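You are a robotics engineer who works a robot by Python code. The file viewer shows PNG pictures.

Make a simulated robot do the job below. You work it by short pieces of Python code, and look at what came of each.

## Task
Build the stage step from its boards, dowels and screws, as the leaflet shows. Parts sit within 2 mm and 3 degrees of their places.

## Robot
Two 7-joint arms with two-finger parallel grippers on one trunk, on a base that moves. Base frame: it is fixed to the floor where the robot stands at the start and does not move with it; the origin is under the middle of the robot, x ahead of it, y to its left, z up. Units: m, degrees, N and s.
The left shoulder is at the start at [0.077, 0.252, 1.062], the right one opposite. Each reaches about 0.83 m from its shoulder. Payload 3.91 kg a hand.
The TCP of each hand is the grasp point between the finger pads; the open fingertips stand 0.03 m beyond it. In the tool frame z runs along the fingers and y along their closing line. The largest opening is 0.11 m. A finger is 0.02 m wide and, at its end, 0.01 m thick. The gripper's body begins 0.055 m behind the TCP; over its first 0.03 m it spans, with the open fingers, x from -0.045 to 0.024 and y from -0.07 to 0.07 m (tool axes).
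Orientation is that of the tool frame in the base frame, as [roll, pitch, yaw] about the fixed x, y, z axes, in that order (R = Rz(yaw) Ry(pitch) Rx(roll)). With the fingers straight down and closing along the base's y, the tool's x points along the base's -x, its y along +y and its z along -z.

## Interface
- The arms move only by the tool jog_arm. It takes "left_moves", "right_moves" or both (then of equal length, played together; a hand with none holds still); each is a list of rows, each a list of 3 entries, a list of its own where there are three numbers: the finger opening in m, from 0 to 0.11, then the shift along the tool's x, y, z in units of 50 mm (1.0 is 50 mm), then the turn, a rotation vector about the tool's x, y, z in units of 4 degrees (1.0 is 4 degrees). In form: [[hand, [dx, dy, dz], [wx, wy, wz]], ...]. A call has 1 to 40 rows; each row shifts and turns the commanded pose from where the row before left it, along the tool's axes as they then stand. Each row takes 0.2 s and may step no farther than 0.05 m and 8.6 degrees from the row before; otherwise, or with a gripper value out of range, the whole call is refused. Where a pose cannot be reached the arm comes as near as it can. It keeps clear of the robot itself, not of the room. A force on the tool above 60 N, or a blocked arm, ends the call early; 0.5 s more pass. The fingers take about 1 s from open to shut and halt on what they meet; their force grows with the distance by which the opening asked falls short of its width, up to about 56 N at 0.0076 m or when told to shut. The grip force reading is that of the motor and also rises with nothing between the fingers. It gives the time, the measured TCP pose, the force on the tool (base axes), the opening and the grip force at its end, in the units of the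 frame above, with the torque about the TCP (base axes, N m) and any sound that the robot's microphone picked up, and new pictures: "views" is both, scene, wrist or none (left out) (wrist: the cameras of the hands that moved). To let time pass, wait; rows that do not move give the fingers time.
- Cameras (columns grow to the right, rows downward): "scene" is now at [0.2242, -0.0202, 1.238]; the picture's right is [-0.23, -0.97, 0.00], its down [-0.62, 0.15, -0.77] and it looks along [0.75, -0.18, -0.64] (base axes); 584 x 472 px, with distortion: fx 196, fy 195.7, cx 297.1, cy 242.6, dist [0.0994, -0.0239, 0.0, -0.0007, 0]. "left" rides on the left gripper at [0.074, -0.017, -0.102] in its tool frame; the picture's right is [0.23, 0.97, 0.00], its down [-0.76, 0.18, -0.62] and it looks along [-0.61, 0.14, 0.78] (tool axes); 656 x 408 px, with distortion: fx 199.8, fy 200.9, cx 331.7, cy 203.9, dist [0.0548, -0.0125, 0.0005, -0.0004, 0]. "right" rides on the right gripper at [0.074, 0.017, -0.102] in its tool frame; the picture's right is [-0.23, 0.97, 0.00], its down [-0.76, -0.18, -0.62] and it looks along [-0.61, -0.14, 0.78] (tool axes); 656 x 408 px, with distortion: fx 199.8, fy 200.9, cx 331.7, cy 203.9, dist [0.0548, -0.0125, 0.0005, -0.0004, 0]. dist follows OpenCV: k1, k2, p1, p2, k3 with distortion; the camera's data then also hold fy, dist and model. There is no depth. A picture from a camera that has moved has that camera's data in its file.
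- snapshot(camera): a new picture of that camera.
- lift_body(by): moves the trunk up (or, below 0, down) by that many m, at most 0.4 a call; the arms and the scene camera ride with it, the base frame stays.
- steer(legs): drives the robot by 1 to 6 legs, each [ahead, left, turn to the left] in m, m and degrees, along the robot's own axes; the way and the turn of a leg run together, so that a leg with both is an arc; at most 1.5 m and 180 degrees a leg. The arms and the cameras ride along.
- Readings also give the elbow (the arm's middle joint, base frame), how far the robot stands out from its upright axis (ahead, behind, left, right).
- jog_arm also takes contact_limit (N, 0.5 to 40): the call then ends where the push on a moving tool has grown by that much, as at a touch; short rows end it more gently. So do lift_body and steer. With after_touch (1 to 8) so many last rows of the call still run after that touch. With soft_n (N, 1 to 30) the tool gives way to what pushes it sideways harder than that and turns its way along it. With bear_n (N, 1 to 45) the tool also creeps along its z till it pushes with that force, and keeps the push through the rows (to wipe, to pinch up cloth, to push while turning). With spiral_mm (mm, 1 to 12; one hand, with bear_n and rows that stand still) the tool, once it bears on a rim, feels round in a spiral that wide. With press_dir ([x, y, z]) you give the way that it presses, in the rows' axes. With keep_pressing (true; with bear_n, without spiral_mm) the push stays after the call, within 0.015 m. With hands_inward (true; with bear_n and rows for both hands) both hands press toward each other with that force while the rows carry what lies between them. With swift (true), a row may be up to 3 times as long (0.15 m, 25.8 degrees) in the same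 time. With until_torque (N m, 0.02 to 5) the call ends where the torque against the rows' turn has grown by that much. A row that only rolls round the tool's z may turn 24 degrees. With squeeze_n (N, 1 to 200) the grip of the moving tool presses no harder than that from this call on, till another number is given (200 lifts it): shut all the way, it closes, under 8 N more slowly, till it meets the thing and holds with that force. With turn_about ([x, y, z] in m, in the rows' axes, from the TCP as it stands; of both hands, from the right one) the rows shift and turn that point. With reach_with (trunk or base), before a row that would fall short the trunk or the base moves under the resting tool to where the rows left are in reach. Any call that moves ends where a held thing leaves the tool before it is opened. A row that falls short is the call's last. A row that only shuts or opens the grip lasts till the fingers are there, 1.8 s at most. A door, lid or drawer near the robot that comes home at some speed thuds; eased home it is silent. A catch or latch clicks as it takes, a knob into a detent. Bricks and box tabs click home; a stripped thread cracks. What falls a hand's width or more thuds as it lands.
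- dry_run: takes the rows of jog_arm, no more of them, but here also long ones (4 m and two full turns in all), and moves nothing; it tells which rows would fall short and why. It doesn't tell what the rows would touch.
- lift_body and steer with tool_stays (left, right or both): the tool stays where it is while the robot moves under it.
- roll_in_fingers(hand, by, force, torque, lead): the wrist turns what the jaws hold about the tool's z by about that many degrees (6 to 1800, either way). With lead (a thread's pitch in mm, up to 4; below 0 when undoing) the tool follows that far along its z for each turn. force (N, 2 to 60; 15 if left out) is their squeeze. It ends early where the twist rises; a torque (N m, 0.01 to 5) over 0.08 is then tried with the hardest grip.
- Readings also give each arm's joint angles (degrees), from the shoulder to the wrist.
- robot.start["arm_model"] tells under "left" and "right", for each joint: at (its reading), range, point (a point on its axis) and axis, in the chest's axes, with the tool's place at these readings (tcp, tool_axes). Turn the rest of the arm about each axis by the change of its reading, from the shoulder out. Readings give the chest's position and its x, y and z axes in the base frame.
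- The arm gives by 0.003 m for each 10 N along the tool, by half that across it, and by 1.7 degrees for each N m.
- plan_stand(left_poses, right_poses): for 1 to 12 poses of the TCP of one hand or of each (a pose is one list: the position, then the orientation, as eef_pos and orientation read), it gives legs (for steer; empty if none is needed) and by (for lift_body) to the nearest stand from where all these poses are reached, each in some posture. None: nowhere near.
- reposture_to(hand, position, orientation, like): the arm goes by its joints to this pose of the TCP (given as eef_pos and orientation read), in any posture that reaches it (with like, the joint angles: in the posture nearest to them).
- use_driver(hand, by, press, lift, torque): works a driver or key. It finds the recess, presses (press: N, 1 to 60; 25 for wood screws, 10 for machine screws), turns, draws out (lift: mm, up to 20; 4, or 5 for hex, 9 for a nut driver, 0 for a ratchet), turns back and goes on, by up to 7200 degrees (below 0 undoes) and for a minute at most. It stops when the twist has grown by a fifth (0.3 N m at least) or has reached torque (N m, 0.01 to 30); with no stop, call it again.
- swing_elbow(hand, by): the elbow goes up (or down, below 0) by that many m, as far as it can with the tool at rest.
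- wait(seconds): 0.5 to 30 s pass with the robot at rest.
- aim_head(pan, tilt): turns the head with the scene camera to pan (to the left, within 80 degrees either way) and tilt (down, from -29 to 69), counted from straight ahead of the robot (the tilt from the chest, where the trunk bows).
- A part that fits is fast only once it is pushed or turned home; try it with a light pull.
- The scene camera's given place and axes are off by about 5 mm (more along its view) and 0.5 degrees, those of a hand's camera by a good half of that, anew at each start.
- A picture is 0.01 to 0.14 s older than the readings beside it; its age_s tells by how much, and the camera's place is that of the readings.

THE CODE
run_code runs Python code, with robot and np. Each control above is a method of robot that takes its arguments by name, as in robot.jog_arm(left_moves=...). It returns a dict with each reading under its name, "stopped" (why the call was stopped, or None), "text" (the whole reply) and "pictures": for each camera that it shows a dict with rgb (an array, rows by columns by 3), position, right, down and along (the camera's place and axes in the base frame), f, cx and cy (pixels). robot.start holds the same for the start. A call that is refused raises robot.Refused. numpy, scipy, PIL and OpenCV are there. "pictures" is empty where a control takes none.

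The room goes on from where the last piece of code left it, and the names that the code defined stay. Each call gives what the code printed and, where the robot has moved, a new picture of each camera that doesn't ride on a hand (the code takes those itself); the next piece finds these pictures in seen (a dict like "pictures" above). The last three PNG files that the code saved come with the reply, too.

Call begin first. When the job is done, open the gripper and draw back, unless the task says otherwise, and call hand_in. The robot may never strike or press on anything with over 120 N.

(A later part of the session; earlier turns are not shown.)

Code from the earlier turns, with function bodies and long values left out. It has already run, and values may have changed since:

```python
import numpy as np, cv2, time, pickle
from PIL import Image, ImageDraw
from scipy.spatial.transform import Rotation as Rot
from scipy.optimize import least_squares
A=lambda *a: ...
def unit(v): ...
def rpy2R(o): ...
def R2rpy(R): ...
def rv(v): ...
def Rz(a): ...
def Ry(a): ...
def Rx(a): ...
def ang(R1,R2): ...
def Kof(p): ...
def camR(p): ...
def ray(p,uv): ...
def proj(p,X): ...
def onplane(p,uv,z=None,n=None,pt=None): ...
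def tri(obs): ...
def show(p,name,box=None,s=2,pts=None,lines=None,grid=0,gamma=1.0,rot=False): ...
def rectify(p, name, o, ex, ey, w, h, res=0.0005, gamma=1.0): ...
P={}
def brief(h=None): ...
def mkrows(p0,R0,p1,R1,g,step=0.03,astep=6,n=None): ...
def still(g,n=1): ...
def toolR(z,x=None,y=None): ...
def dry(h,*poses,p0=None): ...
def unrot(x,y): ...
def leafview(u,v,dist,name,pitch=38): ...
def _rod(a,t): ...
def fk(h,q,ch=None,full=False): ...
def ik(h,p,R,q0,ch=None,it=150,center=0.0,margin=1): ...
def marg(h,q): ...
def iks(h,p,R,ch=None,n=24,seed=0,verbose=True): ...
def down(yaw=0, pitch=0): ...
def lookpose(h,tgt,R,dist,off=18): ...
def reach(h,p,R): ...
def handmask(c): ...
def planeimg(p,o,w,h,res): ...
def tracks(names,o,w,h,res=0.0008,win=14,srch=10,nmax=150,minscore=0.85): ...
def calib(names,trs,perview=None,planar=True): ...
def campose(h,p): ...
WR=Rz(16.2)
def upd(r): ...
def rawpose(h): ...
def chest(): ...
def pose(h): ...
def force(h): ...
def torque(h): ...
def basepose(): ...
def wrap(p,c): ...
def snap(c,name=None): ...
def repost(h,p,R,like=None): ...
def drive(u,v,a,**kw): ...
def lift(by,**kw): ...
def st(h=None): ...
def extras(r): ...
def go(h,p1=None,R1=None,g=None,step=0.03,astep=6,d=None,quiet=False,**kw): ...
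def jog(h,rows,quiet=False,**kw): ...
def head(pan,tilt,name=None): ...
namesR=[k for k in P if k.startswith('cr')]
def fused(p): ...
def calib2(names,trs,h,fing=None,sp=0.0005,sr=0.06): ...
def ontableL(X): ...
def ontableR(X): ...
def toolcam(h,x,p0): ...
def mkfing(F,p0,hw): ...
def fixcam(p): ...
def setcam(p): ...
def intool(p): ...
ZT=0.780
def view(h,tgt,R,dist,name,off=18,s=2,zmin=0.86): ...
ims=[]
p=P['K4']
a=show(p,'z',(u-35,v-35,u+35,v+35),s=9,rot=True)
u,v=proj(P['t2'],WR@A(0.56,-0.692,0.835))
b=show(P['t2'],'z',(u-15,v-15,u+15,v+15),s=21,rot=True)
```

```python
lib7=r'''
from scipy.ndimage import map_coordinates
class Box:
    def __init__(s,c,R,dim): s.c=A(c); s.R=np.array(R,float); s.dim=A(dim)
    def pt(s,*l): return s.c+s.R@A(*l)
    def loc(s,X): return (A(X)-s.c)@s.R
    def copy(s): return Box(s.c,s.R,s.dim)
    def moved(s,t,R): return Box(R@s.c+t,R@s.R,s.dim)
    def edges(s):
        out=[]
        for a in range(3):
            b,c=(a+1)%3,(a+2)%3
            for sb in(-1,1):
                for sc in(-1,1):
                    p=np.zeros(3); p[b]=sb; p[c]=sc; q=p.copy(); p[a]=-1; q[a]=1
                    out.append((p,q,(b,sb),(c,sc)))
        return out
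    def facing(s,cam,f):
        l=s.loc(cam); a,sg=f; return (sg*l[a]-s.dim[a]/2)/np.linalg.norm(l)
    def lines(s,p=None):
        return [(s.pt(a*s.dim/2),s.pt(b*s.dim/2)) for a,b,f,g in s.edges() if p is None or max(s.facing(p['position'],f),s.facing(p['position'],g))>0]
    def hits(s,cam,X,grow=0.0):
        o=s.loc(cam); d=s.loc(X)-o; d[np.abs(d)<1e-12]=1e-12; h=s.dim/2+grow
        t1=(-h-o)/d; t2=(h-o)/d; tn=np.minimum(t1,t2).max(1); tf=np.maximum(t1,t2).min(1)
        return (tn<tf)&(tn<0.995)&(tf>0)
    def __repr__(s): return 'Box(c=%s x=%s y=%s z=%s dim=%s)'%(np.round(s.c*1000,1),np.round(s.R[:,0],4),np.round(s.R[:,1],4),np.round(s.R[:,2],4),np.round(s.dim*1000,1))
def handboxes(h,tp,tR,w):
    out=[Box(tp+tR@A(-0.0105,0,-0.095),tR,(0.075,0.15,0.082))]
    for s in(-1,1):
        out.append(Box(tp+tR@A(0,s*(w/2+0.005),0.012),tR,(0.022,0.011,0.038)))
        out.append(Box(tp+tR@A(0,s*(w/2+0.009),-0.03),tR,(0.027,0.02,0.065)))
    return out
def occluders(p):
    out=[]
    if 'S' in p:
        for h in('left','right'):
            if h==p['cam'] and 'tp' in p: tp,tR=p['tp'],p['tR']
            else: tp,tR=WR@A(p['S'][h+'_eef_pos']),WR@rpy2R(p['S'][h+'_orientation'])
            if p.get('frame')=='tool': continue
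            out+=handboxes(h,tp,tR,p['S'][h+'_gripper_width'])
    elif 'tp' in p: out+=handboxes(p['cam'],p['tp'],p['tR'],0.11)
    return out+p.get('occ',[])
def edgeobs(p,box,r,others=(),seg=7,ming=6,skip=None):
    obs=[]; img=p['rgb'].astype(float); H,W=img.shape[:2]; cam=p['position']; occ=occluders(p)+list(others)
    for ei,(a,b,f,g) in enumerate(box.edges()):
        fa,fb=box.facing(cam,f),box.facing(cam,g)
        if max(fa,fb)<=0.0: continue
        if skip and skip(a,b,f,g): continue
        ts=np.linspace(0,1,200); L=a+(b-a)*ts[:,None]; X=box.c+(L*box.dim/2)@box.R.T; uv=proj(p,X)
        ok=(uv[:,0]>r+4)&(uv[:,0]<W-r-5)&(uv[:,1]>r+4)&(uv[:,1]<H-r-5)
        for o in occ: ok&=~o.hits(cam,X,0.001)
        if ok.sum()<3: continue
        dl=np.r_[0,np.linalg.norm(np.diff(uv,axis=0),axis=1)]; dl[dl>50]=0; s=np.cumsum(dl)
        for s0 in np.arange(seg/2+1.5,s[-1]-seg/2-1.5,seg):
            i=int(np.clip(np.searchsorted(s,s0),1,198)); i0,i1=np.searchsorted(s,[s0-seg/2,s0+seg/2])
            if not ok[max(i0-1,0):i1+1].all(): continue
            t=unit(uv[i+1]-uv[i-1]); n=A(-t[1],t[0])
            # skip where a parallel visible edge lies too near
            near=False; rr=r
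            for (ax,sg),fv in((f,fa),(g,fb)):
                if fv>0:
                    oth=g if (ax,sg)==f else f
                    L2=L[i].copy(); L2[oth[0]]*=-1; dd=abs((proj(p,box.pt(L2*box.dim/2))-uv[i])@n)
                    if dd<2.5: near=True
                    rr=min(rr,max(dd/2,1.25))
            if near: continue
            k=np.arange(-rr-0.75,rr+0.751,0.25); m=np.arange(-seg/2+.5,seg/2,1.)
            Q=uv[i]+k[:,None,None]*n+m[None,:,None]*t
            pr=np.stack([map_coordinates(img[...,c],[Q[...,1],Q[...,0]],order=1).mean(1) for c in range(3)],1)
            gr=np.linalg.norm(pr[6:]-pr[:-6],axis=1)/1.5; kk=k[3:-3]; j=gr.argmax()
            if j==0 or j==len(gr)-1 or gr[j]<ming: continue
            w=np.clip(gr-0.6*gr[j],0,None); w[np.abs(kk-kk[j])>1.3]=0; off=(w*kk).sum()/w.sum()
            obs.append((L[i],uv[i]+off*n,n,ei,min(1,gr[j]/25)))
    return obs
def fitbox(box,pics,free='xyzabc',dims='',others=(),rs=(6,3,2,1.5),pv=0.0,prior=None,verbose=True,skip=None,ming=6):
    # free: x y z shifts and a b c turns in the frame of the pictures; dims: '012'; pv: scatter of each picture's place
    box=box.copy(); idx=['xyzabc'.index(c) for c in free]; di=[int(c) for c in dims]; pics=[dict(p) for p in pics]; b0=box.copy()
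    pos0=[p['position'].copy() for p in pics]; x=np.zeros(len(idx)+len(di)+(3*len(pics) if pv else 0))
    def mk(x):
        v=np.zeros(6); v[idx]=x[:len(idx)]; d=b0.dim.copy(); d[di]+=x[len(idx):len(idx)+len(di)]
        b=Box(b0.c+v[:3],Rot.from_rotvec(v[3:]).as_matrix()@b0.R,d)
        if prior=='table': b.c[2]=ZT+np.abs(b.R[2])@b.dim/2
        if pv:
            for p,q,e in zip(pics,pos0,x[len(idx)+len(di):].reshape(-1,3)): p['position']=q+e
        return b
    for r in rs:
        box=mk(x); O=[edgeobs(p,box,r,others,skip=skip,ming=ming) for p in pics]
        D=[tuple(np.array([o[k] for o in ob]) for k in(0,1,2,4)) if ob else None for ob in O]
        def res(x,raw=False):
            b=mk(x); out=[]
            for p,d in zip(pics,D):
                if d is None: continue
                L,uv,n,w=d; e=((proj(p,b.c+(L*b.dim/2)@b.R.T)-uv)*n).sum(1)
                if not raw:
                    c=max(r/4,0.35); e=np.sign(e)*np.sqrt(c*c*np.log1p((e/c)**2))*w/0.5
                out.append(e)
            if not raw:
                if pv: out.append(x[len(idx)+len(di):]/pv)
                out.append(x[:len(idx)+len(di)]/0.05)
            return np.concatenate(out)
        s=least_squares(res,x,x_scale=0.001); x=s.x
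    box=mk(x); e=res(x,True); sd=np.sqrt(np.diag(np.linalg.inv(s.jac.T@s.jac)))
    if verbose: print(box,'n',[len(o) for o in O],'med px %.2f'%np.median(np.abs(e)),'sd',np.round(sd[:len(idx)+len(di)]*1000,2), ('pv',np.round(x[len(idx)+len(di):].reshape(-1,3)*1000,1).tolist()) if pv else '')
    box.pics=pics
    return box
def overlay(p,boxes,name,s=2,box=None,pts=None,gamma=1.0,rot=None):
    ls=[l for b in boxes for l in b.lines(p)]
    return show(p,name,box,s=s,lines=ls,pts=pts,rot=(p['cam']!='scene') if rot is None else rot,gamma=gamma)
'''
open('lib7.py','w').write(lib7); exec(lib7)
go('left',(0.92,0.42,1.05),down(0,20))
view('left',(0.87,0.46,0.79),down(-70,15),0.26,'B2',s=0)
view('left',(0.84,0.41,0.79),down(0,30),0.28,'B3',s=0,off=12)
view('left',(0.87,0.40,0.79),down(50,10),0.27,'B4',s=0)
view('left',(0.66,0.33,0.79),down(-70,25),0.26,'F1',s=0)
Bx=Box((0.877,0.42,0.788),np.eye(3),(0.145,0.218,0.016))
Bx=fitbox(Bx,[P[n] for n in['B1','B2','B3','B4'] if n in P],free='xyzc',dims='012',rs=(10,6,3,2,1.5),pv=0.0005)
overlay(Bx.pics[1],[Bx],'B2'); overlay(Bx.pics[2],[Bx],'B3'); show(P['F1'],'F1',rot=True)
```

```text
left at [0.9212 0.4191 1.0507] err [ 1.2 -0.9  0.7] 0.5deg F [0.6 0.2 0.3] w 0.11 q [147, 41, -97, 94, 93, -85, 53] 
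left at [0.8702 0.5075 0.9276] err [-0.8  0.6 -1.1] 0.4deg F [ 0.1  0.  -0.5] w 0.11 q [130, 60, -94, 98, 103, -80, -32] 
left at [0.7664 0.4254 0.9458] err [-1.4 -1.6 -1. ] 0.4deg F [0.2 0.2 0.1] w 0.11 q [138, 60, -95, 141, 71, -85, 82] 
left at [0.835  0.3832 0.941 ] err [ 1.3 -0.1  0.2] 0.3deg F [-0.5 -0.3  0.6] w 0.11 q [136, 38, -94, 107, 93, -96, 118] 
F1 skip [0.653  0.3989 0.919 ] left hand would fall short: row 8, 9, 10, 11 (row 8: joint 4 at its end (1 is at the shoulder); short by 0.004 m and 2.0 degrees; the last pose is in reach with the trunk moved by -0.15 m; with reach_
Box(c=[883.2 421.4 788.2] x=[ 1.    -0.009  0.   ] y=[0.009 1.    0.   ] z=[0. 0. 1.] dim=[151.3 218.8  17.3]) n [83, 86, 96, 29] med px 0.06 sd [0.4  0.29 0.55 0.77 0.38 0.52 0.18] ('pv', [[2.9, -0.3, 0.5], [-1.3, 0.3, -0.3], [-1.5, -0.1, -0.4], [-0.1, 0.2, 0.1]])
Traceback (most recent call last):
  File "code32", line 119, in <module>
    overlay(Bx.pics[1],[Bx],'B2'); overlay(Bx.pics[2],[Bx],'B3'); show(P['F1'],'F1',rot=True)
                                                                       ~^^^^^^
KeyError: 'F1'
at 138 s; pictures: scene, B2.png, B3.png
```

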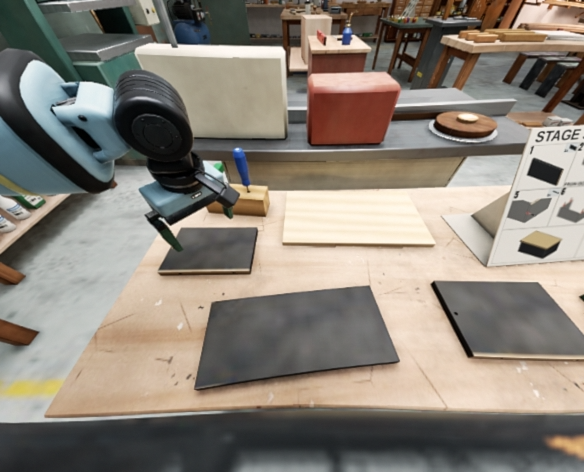

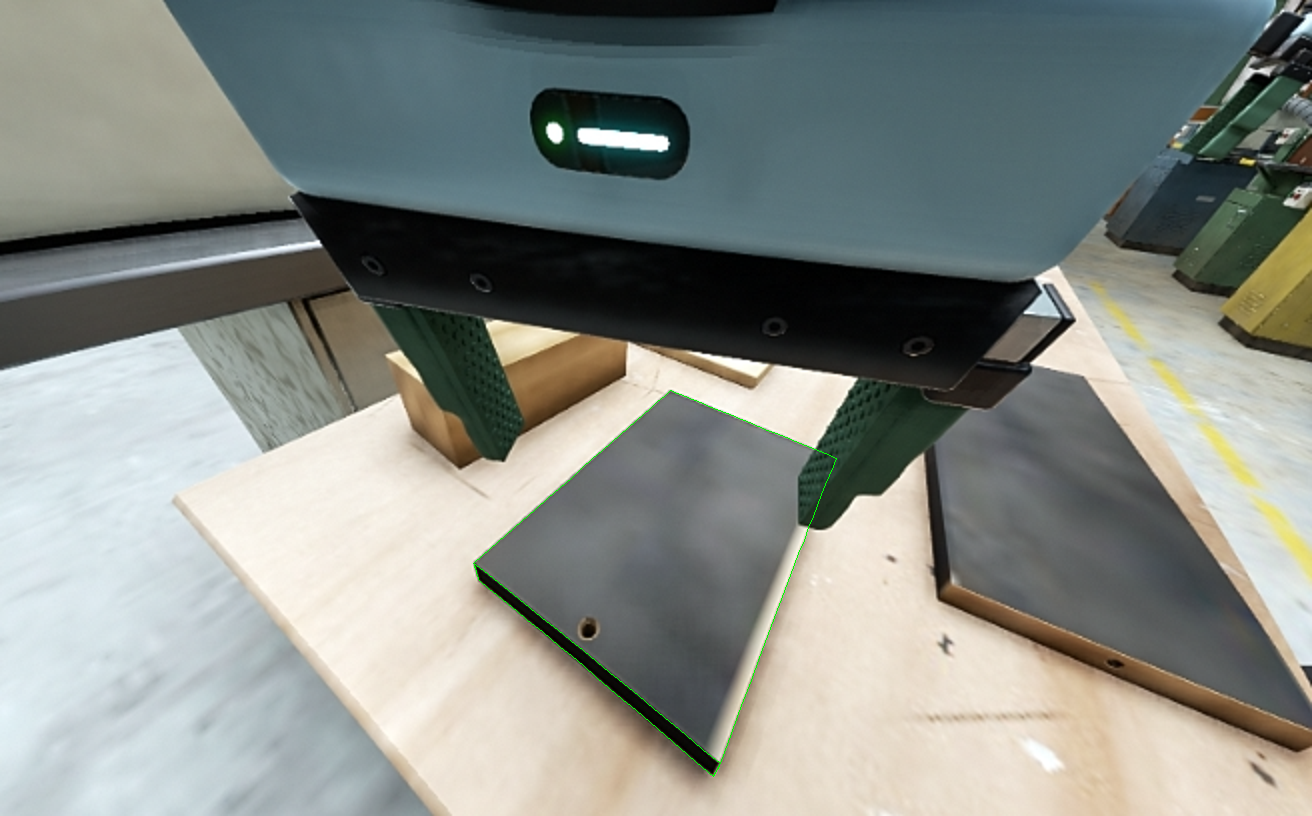

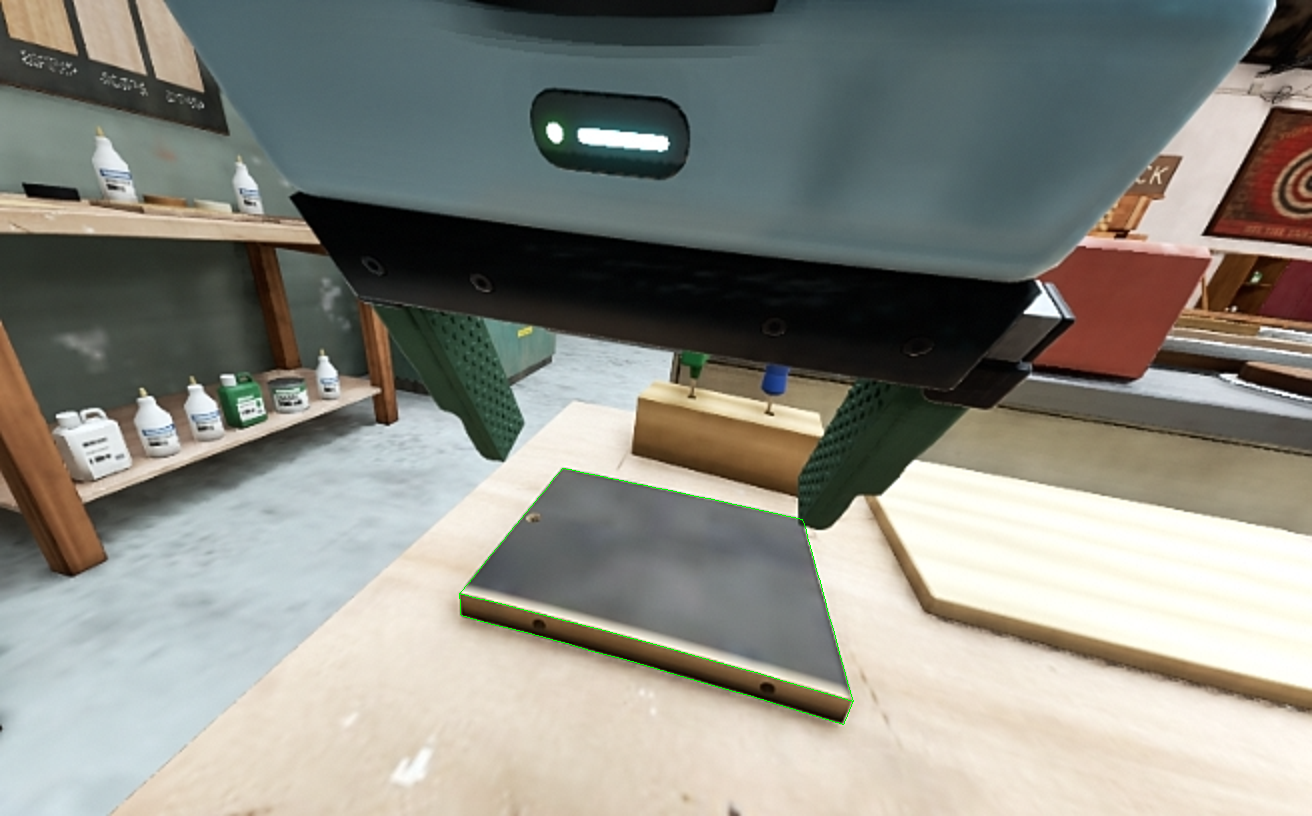

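```python
Bx=fitbox(Bx,[P[n] for n in['B1','B2','B3','B4'] if n in P],free='xyzc',dims='012',rs=(4,3,2,1.5),pv=0.0005)
for n in ['B1','B2','B3','B4']: fitbox(Bx,[P[n]],free='xyz',rs=(4,3,2,1.5))
def facepic(p,box,ax,sg,ctr,size,res=0.0001):
    a,b=[(1,2),(0,2),(0,1)][ax]; c=A(ctr).copy(); c[ax]=sg*box.dim[ax]/2
    o=box.pt(c)-box.R[:,a]*size/2-box.R[:,b]*size/2
    return rectify(p,None,o,box.R[:,a],box.R[:,b],size,size,res),c,(a,b)
def holepos(p,box,ax,sg,ctr,size=0.016,res=0.0001):
    ctr=A(ctr).copy()
    for it in range(3):
        im,c,(a,b)=facepic(p,box,ax,sg,ctr,size,res); im=im.astype(float)
        yy,xx=np.mgrid[:im.shape[0],:im.shape[1]]; r=np.hypot(xx-im.shape[1]/2,yy-im.shape[0]/2)*res
        ring=(r>size*0.42)&(r<size*0.5); Xd=np.c_[np.ones(ring.sum()),xx[ring],yy[ring]]
        bg=np.stack([np.c_[np.ones(xx.size),xx.ravel(),yy.ravel()]@np.linalg.lstsq(Xd,im[...,k][ring],rcond=None)[0] for k in range(3)],1).reshape(im.shape)
        d=np.linalg.norm(im-bg,axis=2)*(r<size*0.46); m=(d>0.35*np.percentile(d[d>0],97)).astype(np.uint8)
        cs=cv2.findContours(m,cv2.RETR_EXTERNAL,cv2.CHAIN_APPROX_NONE)[0]; cs=[q for q in cs if cv2.contourArea(q)>0.1*max(cv2.contourArea(q) for q in cs)]
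        hull=cv2.convexHull(np.vstack(cs)); M=cv2.moments(hull)
        c[a]+=M['m10']/M['m00']*res-size/2; c[b]+=M['m01']/M['m00']*res-size/2; ctr=c
    return c,2*np.sqrt(M['m00']/np.pi)*res,im.astype(np.uint8)
ims=[]
for p in Bx.pics:
    for ax,sg,ctr in [(2,1,(0,0.1,0)),(0,-1,(0,0.066,0)),(0,-1,(0,-0.072,0))]:
        if Bx.facing(p['position'],(ax,sg))<0.25: continue
        try:
            c,d,im=holepos(p,Bx,ax,sg,ctr); print(ax,c*1000,'d %.1f'%(d*1000)); ims.append(im[:160,:160])
        except Exception as e: print('x',e)
Image.fromarray(np.hstack(ims)).save('z.png')
Fx=Box((0.67,0.2,0.789),Rz(5.5),(0.15,0.35,0.018))
Fx=fitbox(Fx,[P[n] for n in['cl0','cl1','cl6','cl7','cl8','cl9','cl11']],free='xyzc',dims='012',rs=(10,6,4,3,2,1.5),pv=0.0005)
overlay(Fx.pics[4],[Fx],'z2')
```

```text
Box(c=[884.  421.6 788.7] x=[ 1.     -0.0084  0.    ] y=[0.0084 1.     0.    ] z=[0. 0. 1.] dim=[150.6 218.   17.4]) n [102, 86, 96, 29] med px 0.04 sd [0.4  0.29 0.54 0.65 0.37 0.51 0.16] ('pv', [[-0.2, -0.2, 0.0], [-0.3, -0.0, -0.4], [-0.0, 0.1, -0.2], [0.5, 0.2, 0.6]])
Box(c=[884.2 421.8 788.6] x=[ 1.     -0.0084  0.    ] y=[0.0084 1.     0.    ] z=[0. 0. 1.] dim=[150.6 218.   17.4]) n [102] med px 0.04 sd [0.12 0.13 0.23] 
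Box(c=[884.3 421.7 789.2] x=[ 1.     -0.0084  0.    ] y=[0.0084 1.     0.    ] z=[0. 0. 1.] dim=[150.6 218.   17.4]) n [86] med px 0.03 sd [0.1  0.1  0.26] 
Box(c=[884.  421.5 789. ] x=[ 1.     -0.0084  0.    ] y=[0.0084 1.     0.    ] z=[0. 0. 1.] dim=[150.6 218.   17.4]) n [96] med px 0.04 sd [0.21 0.15 0.24] 
Box(c=[883.4 421.4 788.1] x=[ 1.     -0.0084  0.    ] y=[0.0084 1.     0.    ] z=[0. 0. 1.] dim=[150.6 218.   17.4]) n [29] med px 0.02 sd [23.32 30.99 31.55] 
2 [  0.0832 100.7817   8.7229] d 10.6
0 [-75.321   61.6749   3.9717] d 12.2
0 [-75.321  -68.6094   3.1067] d 9.2
2 [  0.2882 100.6276   8.7229] d 9.5
2 [  0.2601 101.0051   8.7229] d 10.6
0 [-75.321   59.4567   0.8702] d 7.3
0 [-75.321  -69.3751   0.6345] d 7.2
2 [ -0.5017 100.362    8.7229] d 10.0
Box(c=[671.9 198.  787.8] x=[0.9954 0.096  0.    ] y=[-0.096   0.9954  0.    ] z=[0. 0. 1.] dim=[150.4 360.   16.2]) n [91, 44, 49, 27, 39, 57, 123] med px 0.10 sd [0.31 0.62 0.52 0.58 0.33 0.81 0.2 ] ('pv', [[-0.5, -0.2, 0.1], [-0.6, 0.6, -0.3], [0.7, 0.0, 0.0], [-0.0, -0.3, 0.2], [0.3, 0.0, 0.0], [0.3, 0.1, -0.5], [-0.2, -0.2, 0.5]])
at 138 s; pictures: z.png, z2.png
```

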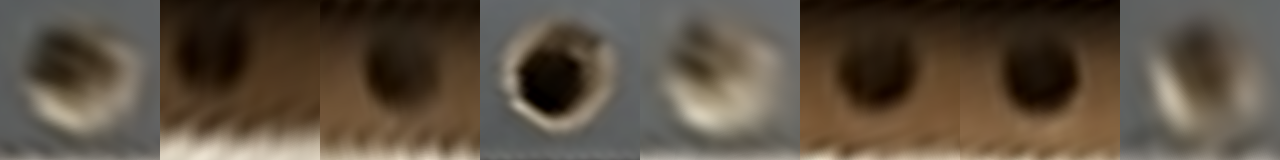

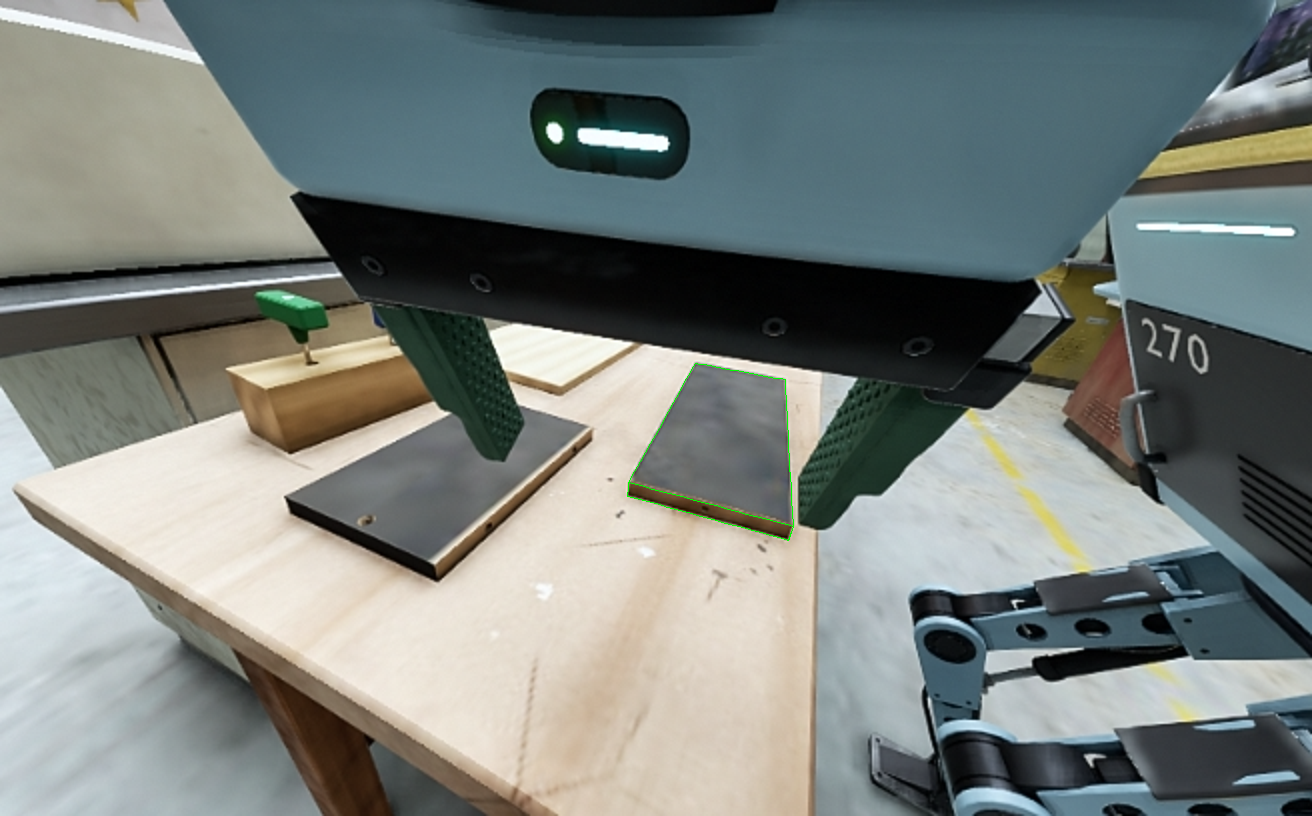

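```python
go('left',(0.80,0.45,1.05),down(0,20))
drive(0.12,0.2,0)
TR_=[]
def trunkrec():
    c,R=chest(); b=basepose(); Rb=Rz(b[2]); TR_.append(np.r_[Rb.T@(c-A(b[0],b[1],0)),np.degrees(np.arcsin(-R[2,0]))])
trunkrec()
for by in (0.06,0.06,0.05):
    lift(by); trunkrec()
p=head(55,40,'sl'); show(p,'z')
lift(-0.17); trunkrec()
for by in (-0.06,-0.05):
    lift(by); trunkrec()
lift(0.11); trunkrec()
print(np.array(TR_)); st()
```

```text
left at [0.7996 0.4498 1.0489] err [-0.4 -0.2 -1.1] 0.2deg F [ 0.8  0.3 -0.1] w 0.11 q [143, 57, -84, 120, 94, -96, 64] 
drive None [0.1279 0.1972 0.4   ] {}
lift None [0.1768 0.1993 1.1305] bow 28.1 [-0.387, 0.127] {}
lift None [0.1585 0.1987 1.1931] bow 21.4 [-0.447, 0.067] {}
lift None [0.1268 0.1979 1.2485] bow 11.5 [-0.497, 0.017] {}
lift None [0.1873 0.199  1.0752] bow 32.1 [-0.327, 0.187] {}
lift None [0.1971 0.198  1.019 ] bow 35.3 [-0.267, 0.247] {}
lift None [0.2077 0.1976 0.9725] bow 37.9 [-0.217, 0.297] {}
lift None [0.1875 0.1984 1.0736] bow 32.2 [-0.327, 0.187] {}
[[ 0.0595  0.0012  1.0752 32.1407]
 [ 0.0493  0.0018  1.1305 28.1419]
 [ 0.0309  0.0013  1.1931 21.3811]
 [-0.0007  0.0007  1.2485 11.5083]
 [ 0.0598  0.0013  1.0752 32.147 ]
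 [ 0.0695  0.0003  1.019  35.2724]
 [ 0.0803 -0.0001  0.9725 37.8755]
 [ 0.06    0.0008  1.0736 32.1845]]
left p [0.5989 0.4532 1.0482] x [-0.941 -0.012 -0.337] z [ 0.337  0.008 -0.941] F [ 0.2 -0.1  0.2] T [-0.01  0.01  0.03] w 0.11 gf 0.1 q [116, 49, -50, 120, 85, -115, 64] elb [0.44 0.69 1.06]
right p [ 0.3724 -0.2664  1.0194] x [-0.962  0.103 -0.254] z [ 0.252 -0.027 -0.967] F [-0.  -0.2  0.9] T [ 0.01 -0.03 -0.01] w 0.1097 gf 0.1 q [87, 142, -44, 140, 121, -69, 14] elb [ 0.02 -0.28  1.22]
at 155 s; pictures: scene, z.png
```

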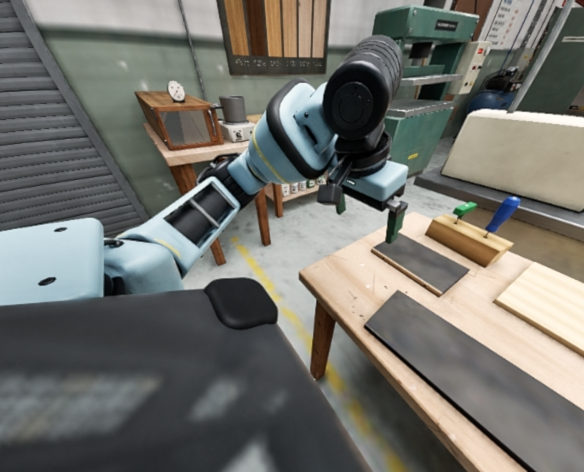

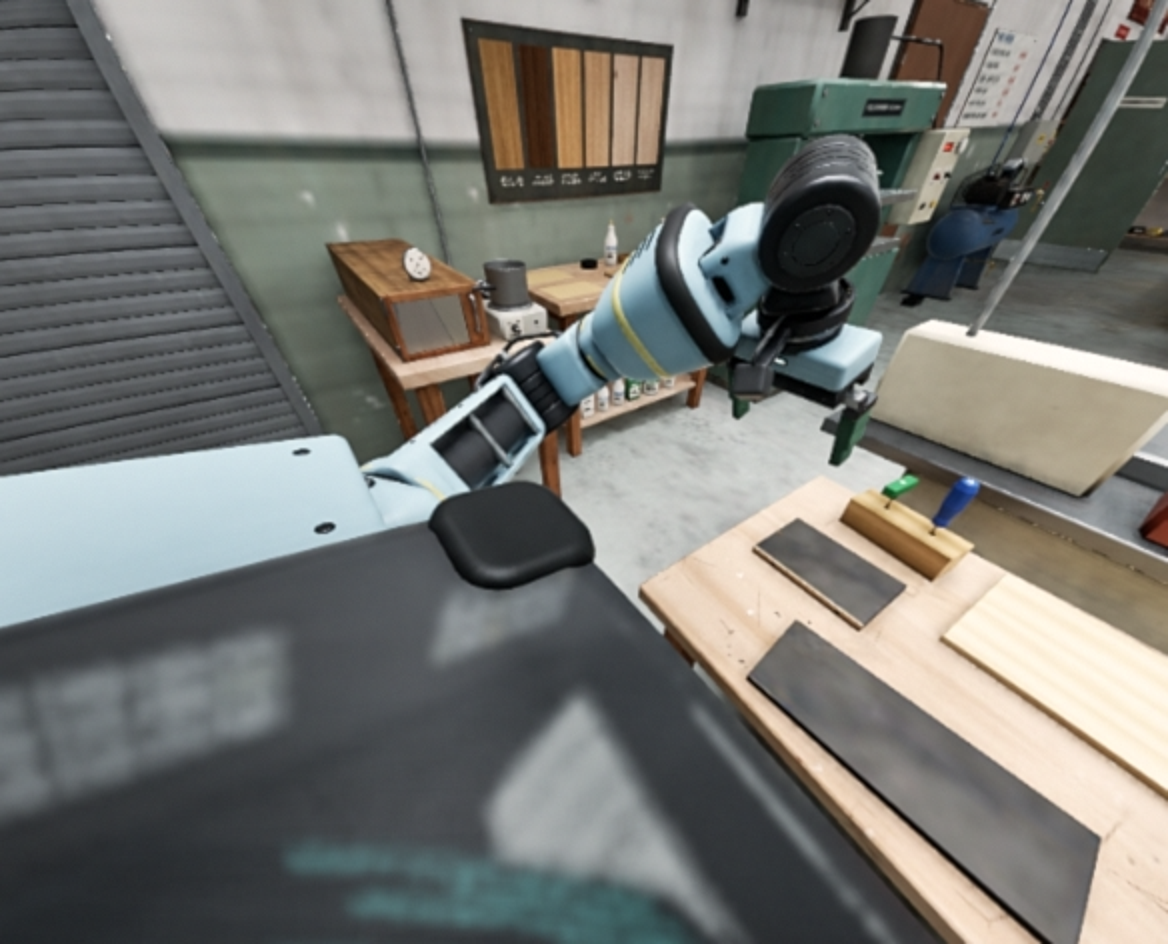

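```python
print([onplane(P['sl'],(x/2,y/2),0) for x,y in [(555,495),(575,452),(694,405)]], onplane(P['sl'],(203,190),0.85))
TRM=np.array(sorted([t for i,t in enumerate(TR_) if i not in(4,7)],key=lambda t:t[2]))
def chestat(u,v,a,z=1.075):
    x=np.interp(z,TRM[:,2],TRM[:,0]); b=np.interp(z,TRM[:,2],TRM[:,3])
    return A(u,v,0)+Rz(a)@A(x,0,z), Rz(a)@Ry(b)
def rep(h,p,R,ch,n=10,k=3):
    out=iks(h,A(p),R,ch,n=n,verbose=False)
    for q in out[:k]: print('     ',h,np.round(q).astype(int).tolist(),'marg %.0f'%marg(h,q).min(),'elb',np.round(fk(h,q,ch,True)[2][3],2))
    if not out: print('     ',h,'none')
Rdrv=toolR([0,-1,0],x=[0,0,1]); Rhold=toolR([0,0,-1],x=[0,1,0])
t0=time.time()
for b in [(0.2,0.55,0,1.075),(0.25,0.6,-15,1.075),(0.25,0.7,-30,1.075),(0.15,0.65,-10,1.075),(0.25,0.6,-15,1.15)]:
    print(b); ch=chestat(*b)
    rep('left',(0.70,0.62,0.855),Rdrv,ch); rep('right',(0.70,0.44,0.91),Rhold,ch)
print(time.time()-t0)
```

```text
[array([0.9613, 1.7342, 0.    ]), array([ 1.2746,  2.0197, -0.    ]), array([2.3309, 2.0242, 0.    ])] [0.4078 1.6417 0.85  ]
(0.2, 0.55, 0, 1.075)
      left [77, 43, -63, 96, -29, 44, -95] marg 48 elb [0.47 1.01 0.89]
      left [58, 30, -32, 96, -59, 59, -75] marg 48 elb [0.43 0.95 0.81]
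      left [54, 21, -21, 96, 111, -68, 110] marg 44 elb [0.42 0.91 0.78]
      right [130, 30, -94, 102, -83, 88, -18] marg 27 elb [0.58 0.16 1.11]
(0.25, 0.6, -15, 1.075)
      left [51, 60, -46, 119, -28, 28, -99] marg 25 elb [0.54 1.07 0.9 ]
      left [31, 34, -11, 119, -69, 51, -67] marg 25 elb [0.46 0.99 0.79]
      left [31, 31, -8, 119, 108, -55, 114] marg 25 elb [0.45 0.98 0.78]
      right [131, 20, -95, 101, -82, 87, -24] marg 28 elb [0.55 0.17 1.11]
(0.25, 0.7, -30, 1.075)
      left [34, 59, -31, 127, -38, 13, -94] marg 17 elb [0.61 1.1  0.88]
      left [22, 32, -5, 127, -82, 41, -60] marg 17 elb [0.51 1.04 0.78]
      left [84, 71, -91, 127, -117, -21, -6] marg 17 elb [0.69 1.09 0.98]
      right [131, 11, -95, 85, -81, 87, -46] marg 28 elb [0.46 0.25 1.11]
(0.15, 0.65, -10, 1.075)
      left [78, 41, -62, 93, -28, 36, -95] marg 51 elb [0.5  1.04 0.89]
      left [59, 26, -30, 93, -66, 53, -72] marg 49 elb [0.45 0.99 0.8 ]
      left [56, 19, -20, 93, 105, -61, 111] marg 42 elb [0.44 0.95 0.78]
      right [130, 23, -95, 82, -83, 89, -42] marg 26 elb [0.47 0.23 1.1 ]
(0.25, 0.6, -15, 1.15)
      left [38, 49, -41, 106, -34, 37, -103] marg 38 elb [0.5  1.04 0.92]
      left [25, 30, -14, 106, -65, 55, -83] marg 38 elb [0.44 0.98 0.85]
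      left [23, 22, -7, 106, 107, -63, 101] marg 38 elb [0.42 0.94 0.83]
      right [117, 19, -99, 97, -90, 82, -26] marg 33 elb [0.54 0.18 1.14]
5.831167221069336
at 155 s; pictures: none, as the robot has not moved
```

```python
for b in [(0.0,0.35,0,1.075),(-0.1,0.35,0,1.075),(-0.05,0.3,0,1.0)]:
    print(b); ch=chestat(*b)
    for nm,p,R in [('pinch x+v',(0.535,0.2,0.788),toolR([1,0,0],x=[0,1,0])),('down x+v',(0.5,0.2,0.95),Rhold)]:
        print('  ',nm); rep('right',p,R,ch,n=14,k=4)
ch=chestat(0.2,0.35,0)
for u in (0.77,0.62): rep('right',(u,0.2,0.815),down(0,10),ch)
st()
```

```text
(0.0, 0.35, 0, 1.075)
   pinch x+v
      right [38, 25, -43, 114, 122, 49, -14] marg 30 elb [ 0.13 -0.02  0.76]
      right [21, -8, -12, 114, -38, -17, 117] marg 15 elb [0.04 0.15 0.74]
      right [93, 37, -110, 114, -39, -90, -158] marg 14 elb [ 0.32 -0.08  0.92]
   down x+v
      right [134, 36, -93, 104, -79, 92, -22] marg 23 elb [ 0.36 -0.07  1.12]
(-0.1, 0.35, 0, 1.075)
   pinch x+v
      right [51, 19, -40, 96, 127, 41, -13] marg 37 elb [0.1  0.01 0.77]
      right [101, 31, -112, 96, -32, -77, -151] marg 21 elb [ 0.25 -0.05  0.95]
      right [39, -10, -8, 96, -36, -16, 116] marg 13 elb [0.04 0.16 0.74]
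   down x+v
      right [134, 26, -95, 77, -80, 92, -39] marg 23 elb [ 0.28 -0.02  1.12]
(-0.05, 0.3, 0, 1.0)
   pinch x+v
      right [52, 14, -42, 115, 133, 55, -32] marg 29 elb [ 0.15 -0.01  0.68]
      right [40, -4, -25, 115, -44, -38, 125] marg 19 elb [0.09 0.08 0.66]
      right [118, 26, -119, 115, -20, -95, -155] marg 17 elb [ 0.35 -0.07  0.93]
   down x+v
      right [145, 24, -91, 86, -73, 98, -26] marg 17 elb [ 0.34 -0.06  1.09]
      right [119, 33, -96, 95, -103, 78, -116] marg 37 elb [ 0.57 -0.06  1.04]
      right [114, 33, -90, 95, 74, -82, 63] marg 33 elb [ 0.57 -0.06  1.02]
      right [118, 42, -98, 129, -109, 83, -92] marg 15 elb [ 0.54 -0.1   1.04]
      right [-42, 143, 60, 129, 77, -66, 93] marg 4 elb [ 0.55 -0.08  1.13]
      right [-41, 144, 59, 129, -103, 65, -86] marg 3 elb [ 0.55 -0.08  1.13]
left p [0.5989 0.4532 1.0482] x [-0.941 -0.012 -0.337] z [ 0.337  0.008 -0.941] F [ 0.2 -0.1  0.2] T [-0.01  0.01  0.03] w 0.11 gf 0.1 q [116, 49, -50, 120, 85, -115, 64] elb [0.44 0.69 1.06]
right p [ 0.3724 -0.2664  1.0194] x [-0.962  0.103 -0.254] z [ 0.252 -0.027 -0.967] F [-0.  -0.2  0.9] T [ 0.01 -0.03 -0.01] w 0.1097 gf 0.1 q [87, 142, -44, 140, 121, -69, 14] elb [ 0.02 -0.28  1.22]
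at 155 s; pictures: none, as the robot has not moved
```

```python
go('left',(0.52,0.62,1.03),down(0,30))
go('right',(0.47,-0.22,1.05),down(0,25))
drive(0.12,0.35,0)
sol=iks('right',A(0.55,0.05,1.02),down(-30,20))
head(0,50)
```

```text
left at [0.5193 0.6213 1.0316] err [-0.7  1.3  1.6] 0.4deg F [-0.3 -0.9  0.1] w 0.11 q [113, 97, -53, 134, 92, -85, 38] 
right at [ 0.4713 -0.2185  1.052 ] err [1.3 1.5 2. ] 0.5deg F [ 0.4  0.4 -0.5] w 0.1097 q [78, 122, -23, 136, 112, -70, 31] 
drive None [0.1171 0.3533 0.1   ] {}
    right [6, 124, 43, 130, 101, -80, 91] marg 14 elbow [ 0.31 -0.16  1.24]
    right [7, 125, 41, 130, -79, 78, -89] marg 14 elbow [ 0.3  -0.16  1.24]
    right [140, 65, -83, 130, -89, 105, -87] marg 10 elbow [ 0.36 -0.18  1.12]
    right [140, 65, -82, 130, 91, -105, 93] marg 10 elbow [ 0.36 -0.18  1.12]
at 162 s; pictures: scene
```

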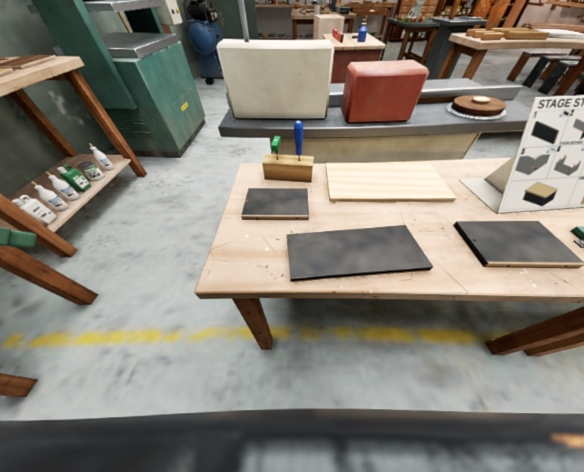

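```python
sol=iks('right',A(0.62,0.0,1.05),down(-30,35))
like=[q for q in sol if q[5]>0 and q[0]>80][0]
repost('right',(0.62,0.0,1.05),down(-30,35),like)
view('right',(0.66,0.17,0.79),down(0,15),0.33,'F1',s=2)
view('right',(0.66,0.08,0.79),down(40,20),0.27,'F2',s=2)
view('right',(0.62,0.2,0.79),down(-60,10),0.30,'F3',s=2)
```

```text
right [5, 123, 42, 122, 85, -78, 86] marg 22 elbow [ 0.31 -0.16  1.23]
    right [8, 125, 38, 122, -94, 76, -94] marg 22 elbow [ 0.3  -0.16  1.24]
    right [139, 66, -82, 122, -107, 103, -99] marg 12 elbow [ 0.35 -0.19  1.12]
    right [137, 65, -80, 122, 72, -103, 81] marg 12 elbow [ 0.36 -0.19  1.11]
repost right None [ 0.6199 -0.0003  1.0496] deg 0.22 [132, 65, -76, 123, -109, 104, -99] {}
right at [0.5781 0.1514 0.9865] err [-0.1 -1.6 -0.9] 0.3deg F [-0.4 -0.5  0.2] w 0.1097 q [127, 50, -76, 125, -92, 99, -106] 
F2 skip [0.6236 0.0272 0.9322] right hand would fall short: row 4 (row 4: joint 7 at its end (1 is at the shoulder); short by 0.007 m and 2.0 degrees; another posture of the arm reaches the last pose; with reach_with the robot look
right at [0.5815 0.237  0.9695] err [1.3 2.  2.3] 0.2deg F [-0.   0.7 -0.3] w 0.1097 q [135, 30, -89, 111, -83, 101, -39]
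at 174 s; pictures: scene, F1.png, F3.png
```

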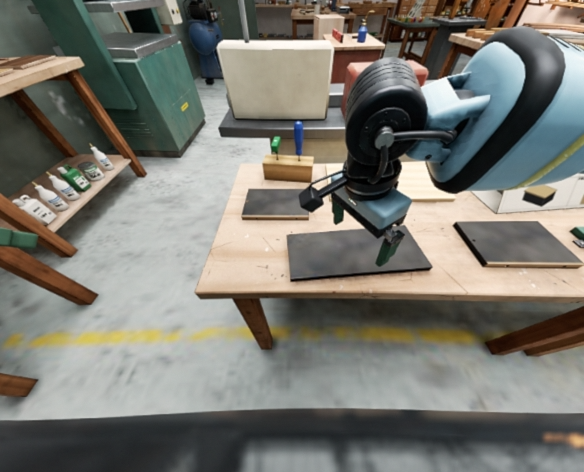

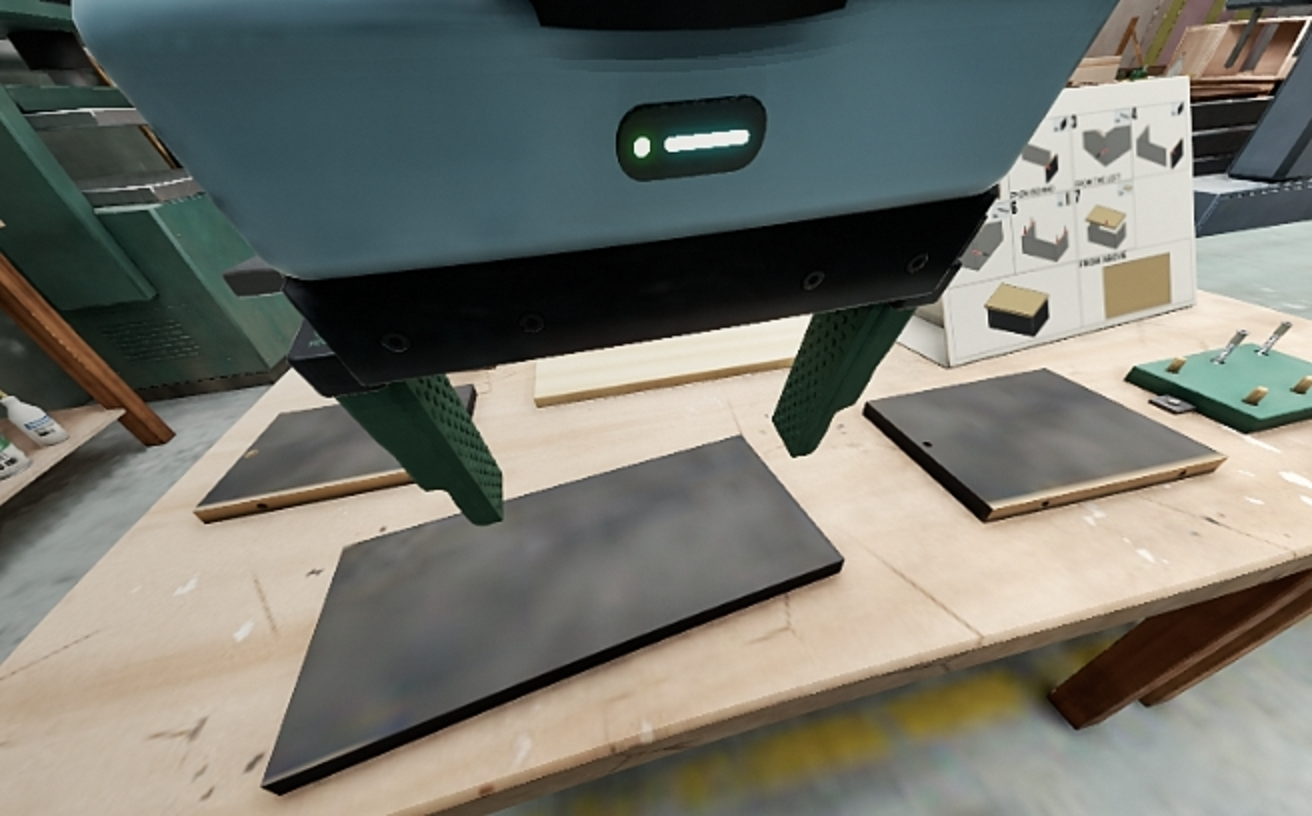

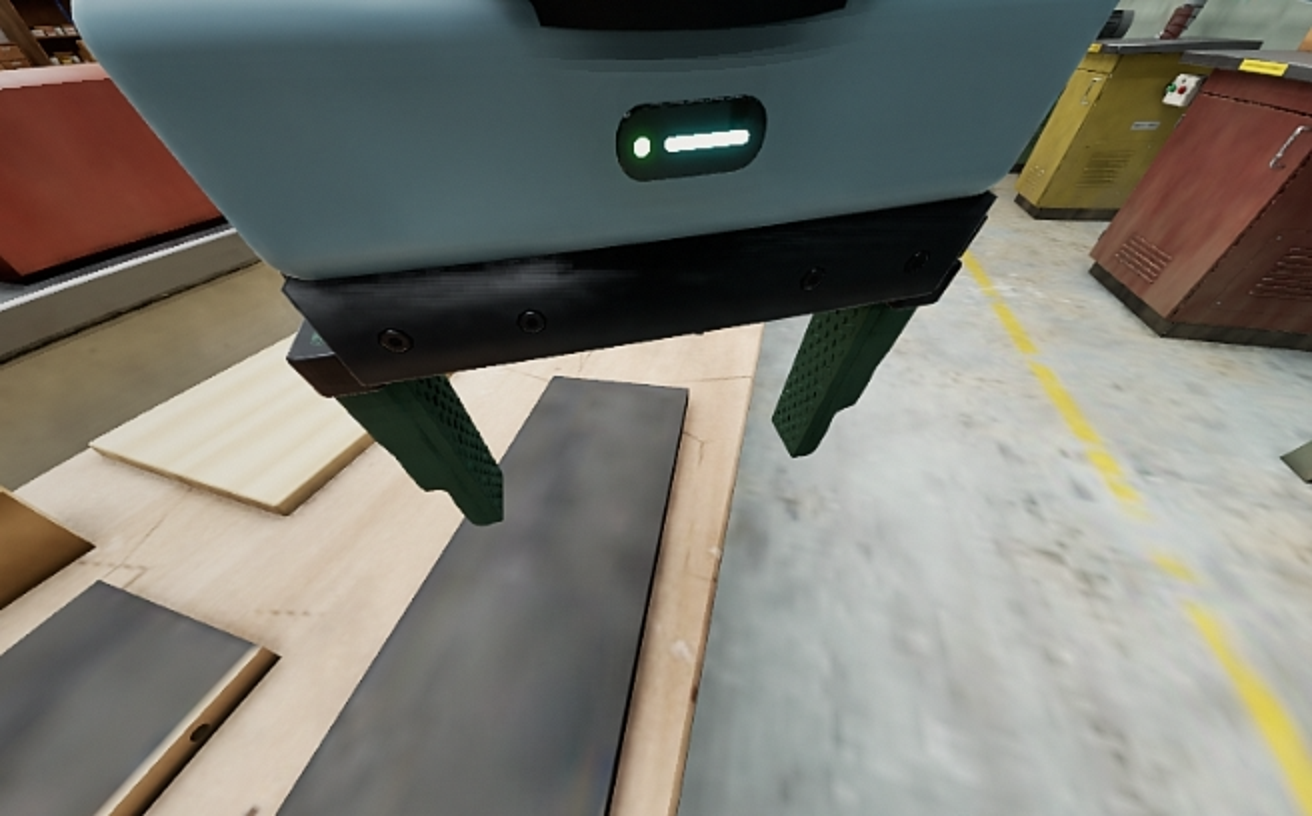

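```python
print(Fx); F2=fitbox(Fx,[P['F1'],P['F3']],free='xyzc',dims='012',rs=(8,4,3,2,1.5),pv=0.0005)
print(Bx); fitbox(Bx,[P['F1'],P['F3']],free='xyzc',rs=(8,4,3,2,1.5),pv=0.0005)
Ax=Box((0.705,-0.222,0.788),np.eye(3),(0.15,0.218,0.016))
Ax=fitbox(Ax,[P['F1'],P['b1'],P['b2'],P['t1']],free='xyzc',dims='012',rs=(8,4,3,2,1.5),pv=0.0005)
Tx=Box((1.012,0.03,0.789),np.eye(3),(0.235,0.41,0.018))
Tx=fitbox(Tx,[P[n] for n in ['F1','F3','B1','B3','K1','K3','b1','b2']],free='xyzc',dims='012',rs=(10,6,4,3,2,1.5),pv=0.0007)
for n,pts in [('F3',[(763,330),(720,580),(680,810)]),('F1',[(485,797),(980,645),(1300,552)]),('cl8',[(818,580),(812,800)]),('cl0',[(325,685),(700,803)])]:
    print(n,[np.round(onplane(P[n],unrot(*q),0.778),4) for q in pts])
print([np.round(onplane(P['cl0'],unrot(*q),0.778),4) for q in [(325,685),(470,483),(570,340)]],[np.round(onplane(P['B2'],unrot(*q),0.778),4) for q in [(175,497),(440,810),(390,398)]])
overlay(Tx.pics[5],[Tx],'z'); overlay(Tx.pics[0],[Tx,Ax,F2],'z2')
```

```text
Box(c=[671.9 198.  787.8] x=[0.9954 0.096  0.    ] y=[-0.096   0.9954  0.    ] z=[0. 0. 1.] dim=[150.4 360.   16.2])
Box(c=[670.4 195.3 790.4] x=[0.9954 0.0954 0.    ] y=[-0.0954  0.9954  0.    ] z=[0. 0. 1.] dim=[148.4 356.6  16.7]) n [138, 35] med px 0.03 sd [0.9  0.47 1.47 0.58 0.77 1.98 0.3 ] ('pv', [[-0.0, 0.0, -0.0], [0.0, -0.0, 0.0]])
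Box(c=[884.  421.6 788.7] x=[ 1.     -0.0084  0.    ] y=[0.0084 1.     0.    ] z=[0. 0. 1.] dim=[150.6 218.   17.4])
Box(c=[881.6 418.4 788.9] x=[ 1.     -0.0075  0.    ] y=[0.0075 1.     0.    ] z=[0. 0. 1.] dim=[150.6 218.   17.4]) n [29, 47] med px 0.04 sd [0.65 0.47 0.59 2.59] ('pv', [[-0.1, -0.0, -0.1], [0.1, 0.0, 0.1]])
Box(c=[ 707.6 -224.2  783.7] x=[ 0.9999 -0.0114  0.    ] y=[0.0114 0.9999 0.    ] z=[0. 0. 1.] dim=[149.6 218.3   8.1]) n [58, 59, 75, 27] med px 0.09 sd [0.37 0.42 0.46 1.31 0.29 0.53 0.37] ('pv', [[-0.9, -0.1, -0.5], [1.2, -0.0, 0.1], [-0.3, 0.1, 0.5], [-0.0, 0.0, -0.0]])
Box(c=[1016.9    3.6  785.1] x=[ 0.9996 -0.0295  0.    ] y=[0.0295 0.9996 0.    ] z=[0. 0. 1.] dim=[242.5 454.7  15.9]) n [33, 36, 58, 88, 53, 60, 34, 48] med px 0.15 sd [0.81 1.62 0.53 1.   0.77 2.84 0.14] ('pv', [[-0.0, 0.0, 0.1], [-0.2, -1.8, 0.4], [0.3, 0.3, -0.3], [-0.4, 0.8, -0.1], [-1.1, -0.7, -1.3], [-1.4, 1.8, -1.9], [1.1, -0.1, 1.1], [1.7, -0.3, 2.1]])
F3 [array([ 0.5502, -0.1557,  0.778 ]), array([0.5499, 0.1893, 0.778 ]), array([0.5513, 0.3052, 0.778 ])]
F1 [array([0.5522, 0.2594, 0.778 ]), array([ 0.552 , -0.0447,  0.778 ]), array([ 0.5521, -0.3047,  0.778 ])]
cl8 [array([0.5539, 0.4021, 0.778 ]), array([0.5567, 0.544 , 0.778 ])]
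cl0 [array([0.5584, 0.6   , 0.778 ]), array([0.5581, 0.4127, 0.778 ])]
[array([0.5584, 0.6   , 0.778 ]), array([0.685 , 0.5998, 0.778 ]), array([0.889 , 0.6005, 0.778 ])] [array([1.1676, 0.5972, 0.778 ]), array([0.8966, 0.5988, 0.778 ]), array([1.1692, 0.4574, 0.778 ])]
at 174 s; pictures: z.png, z2.png
```

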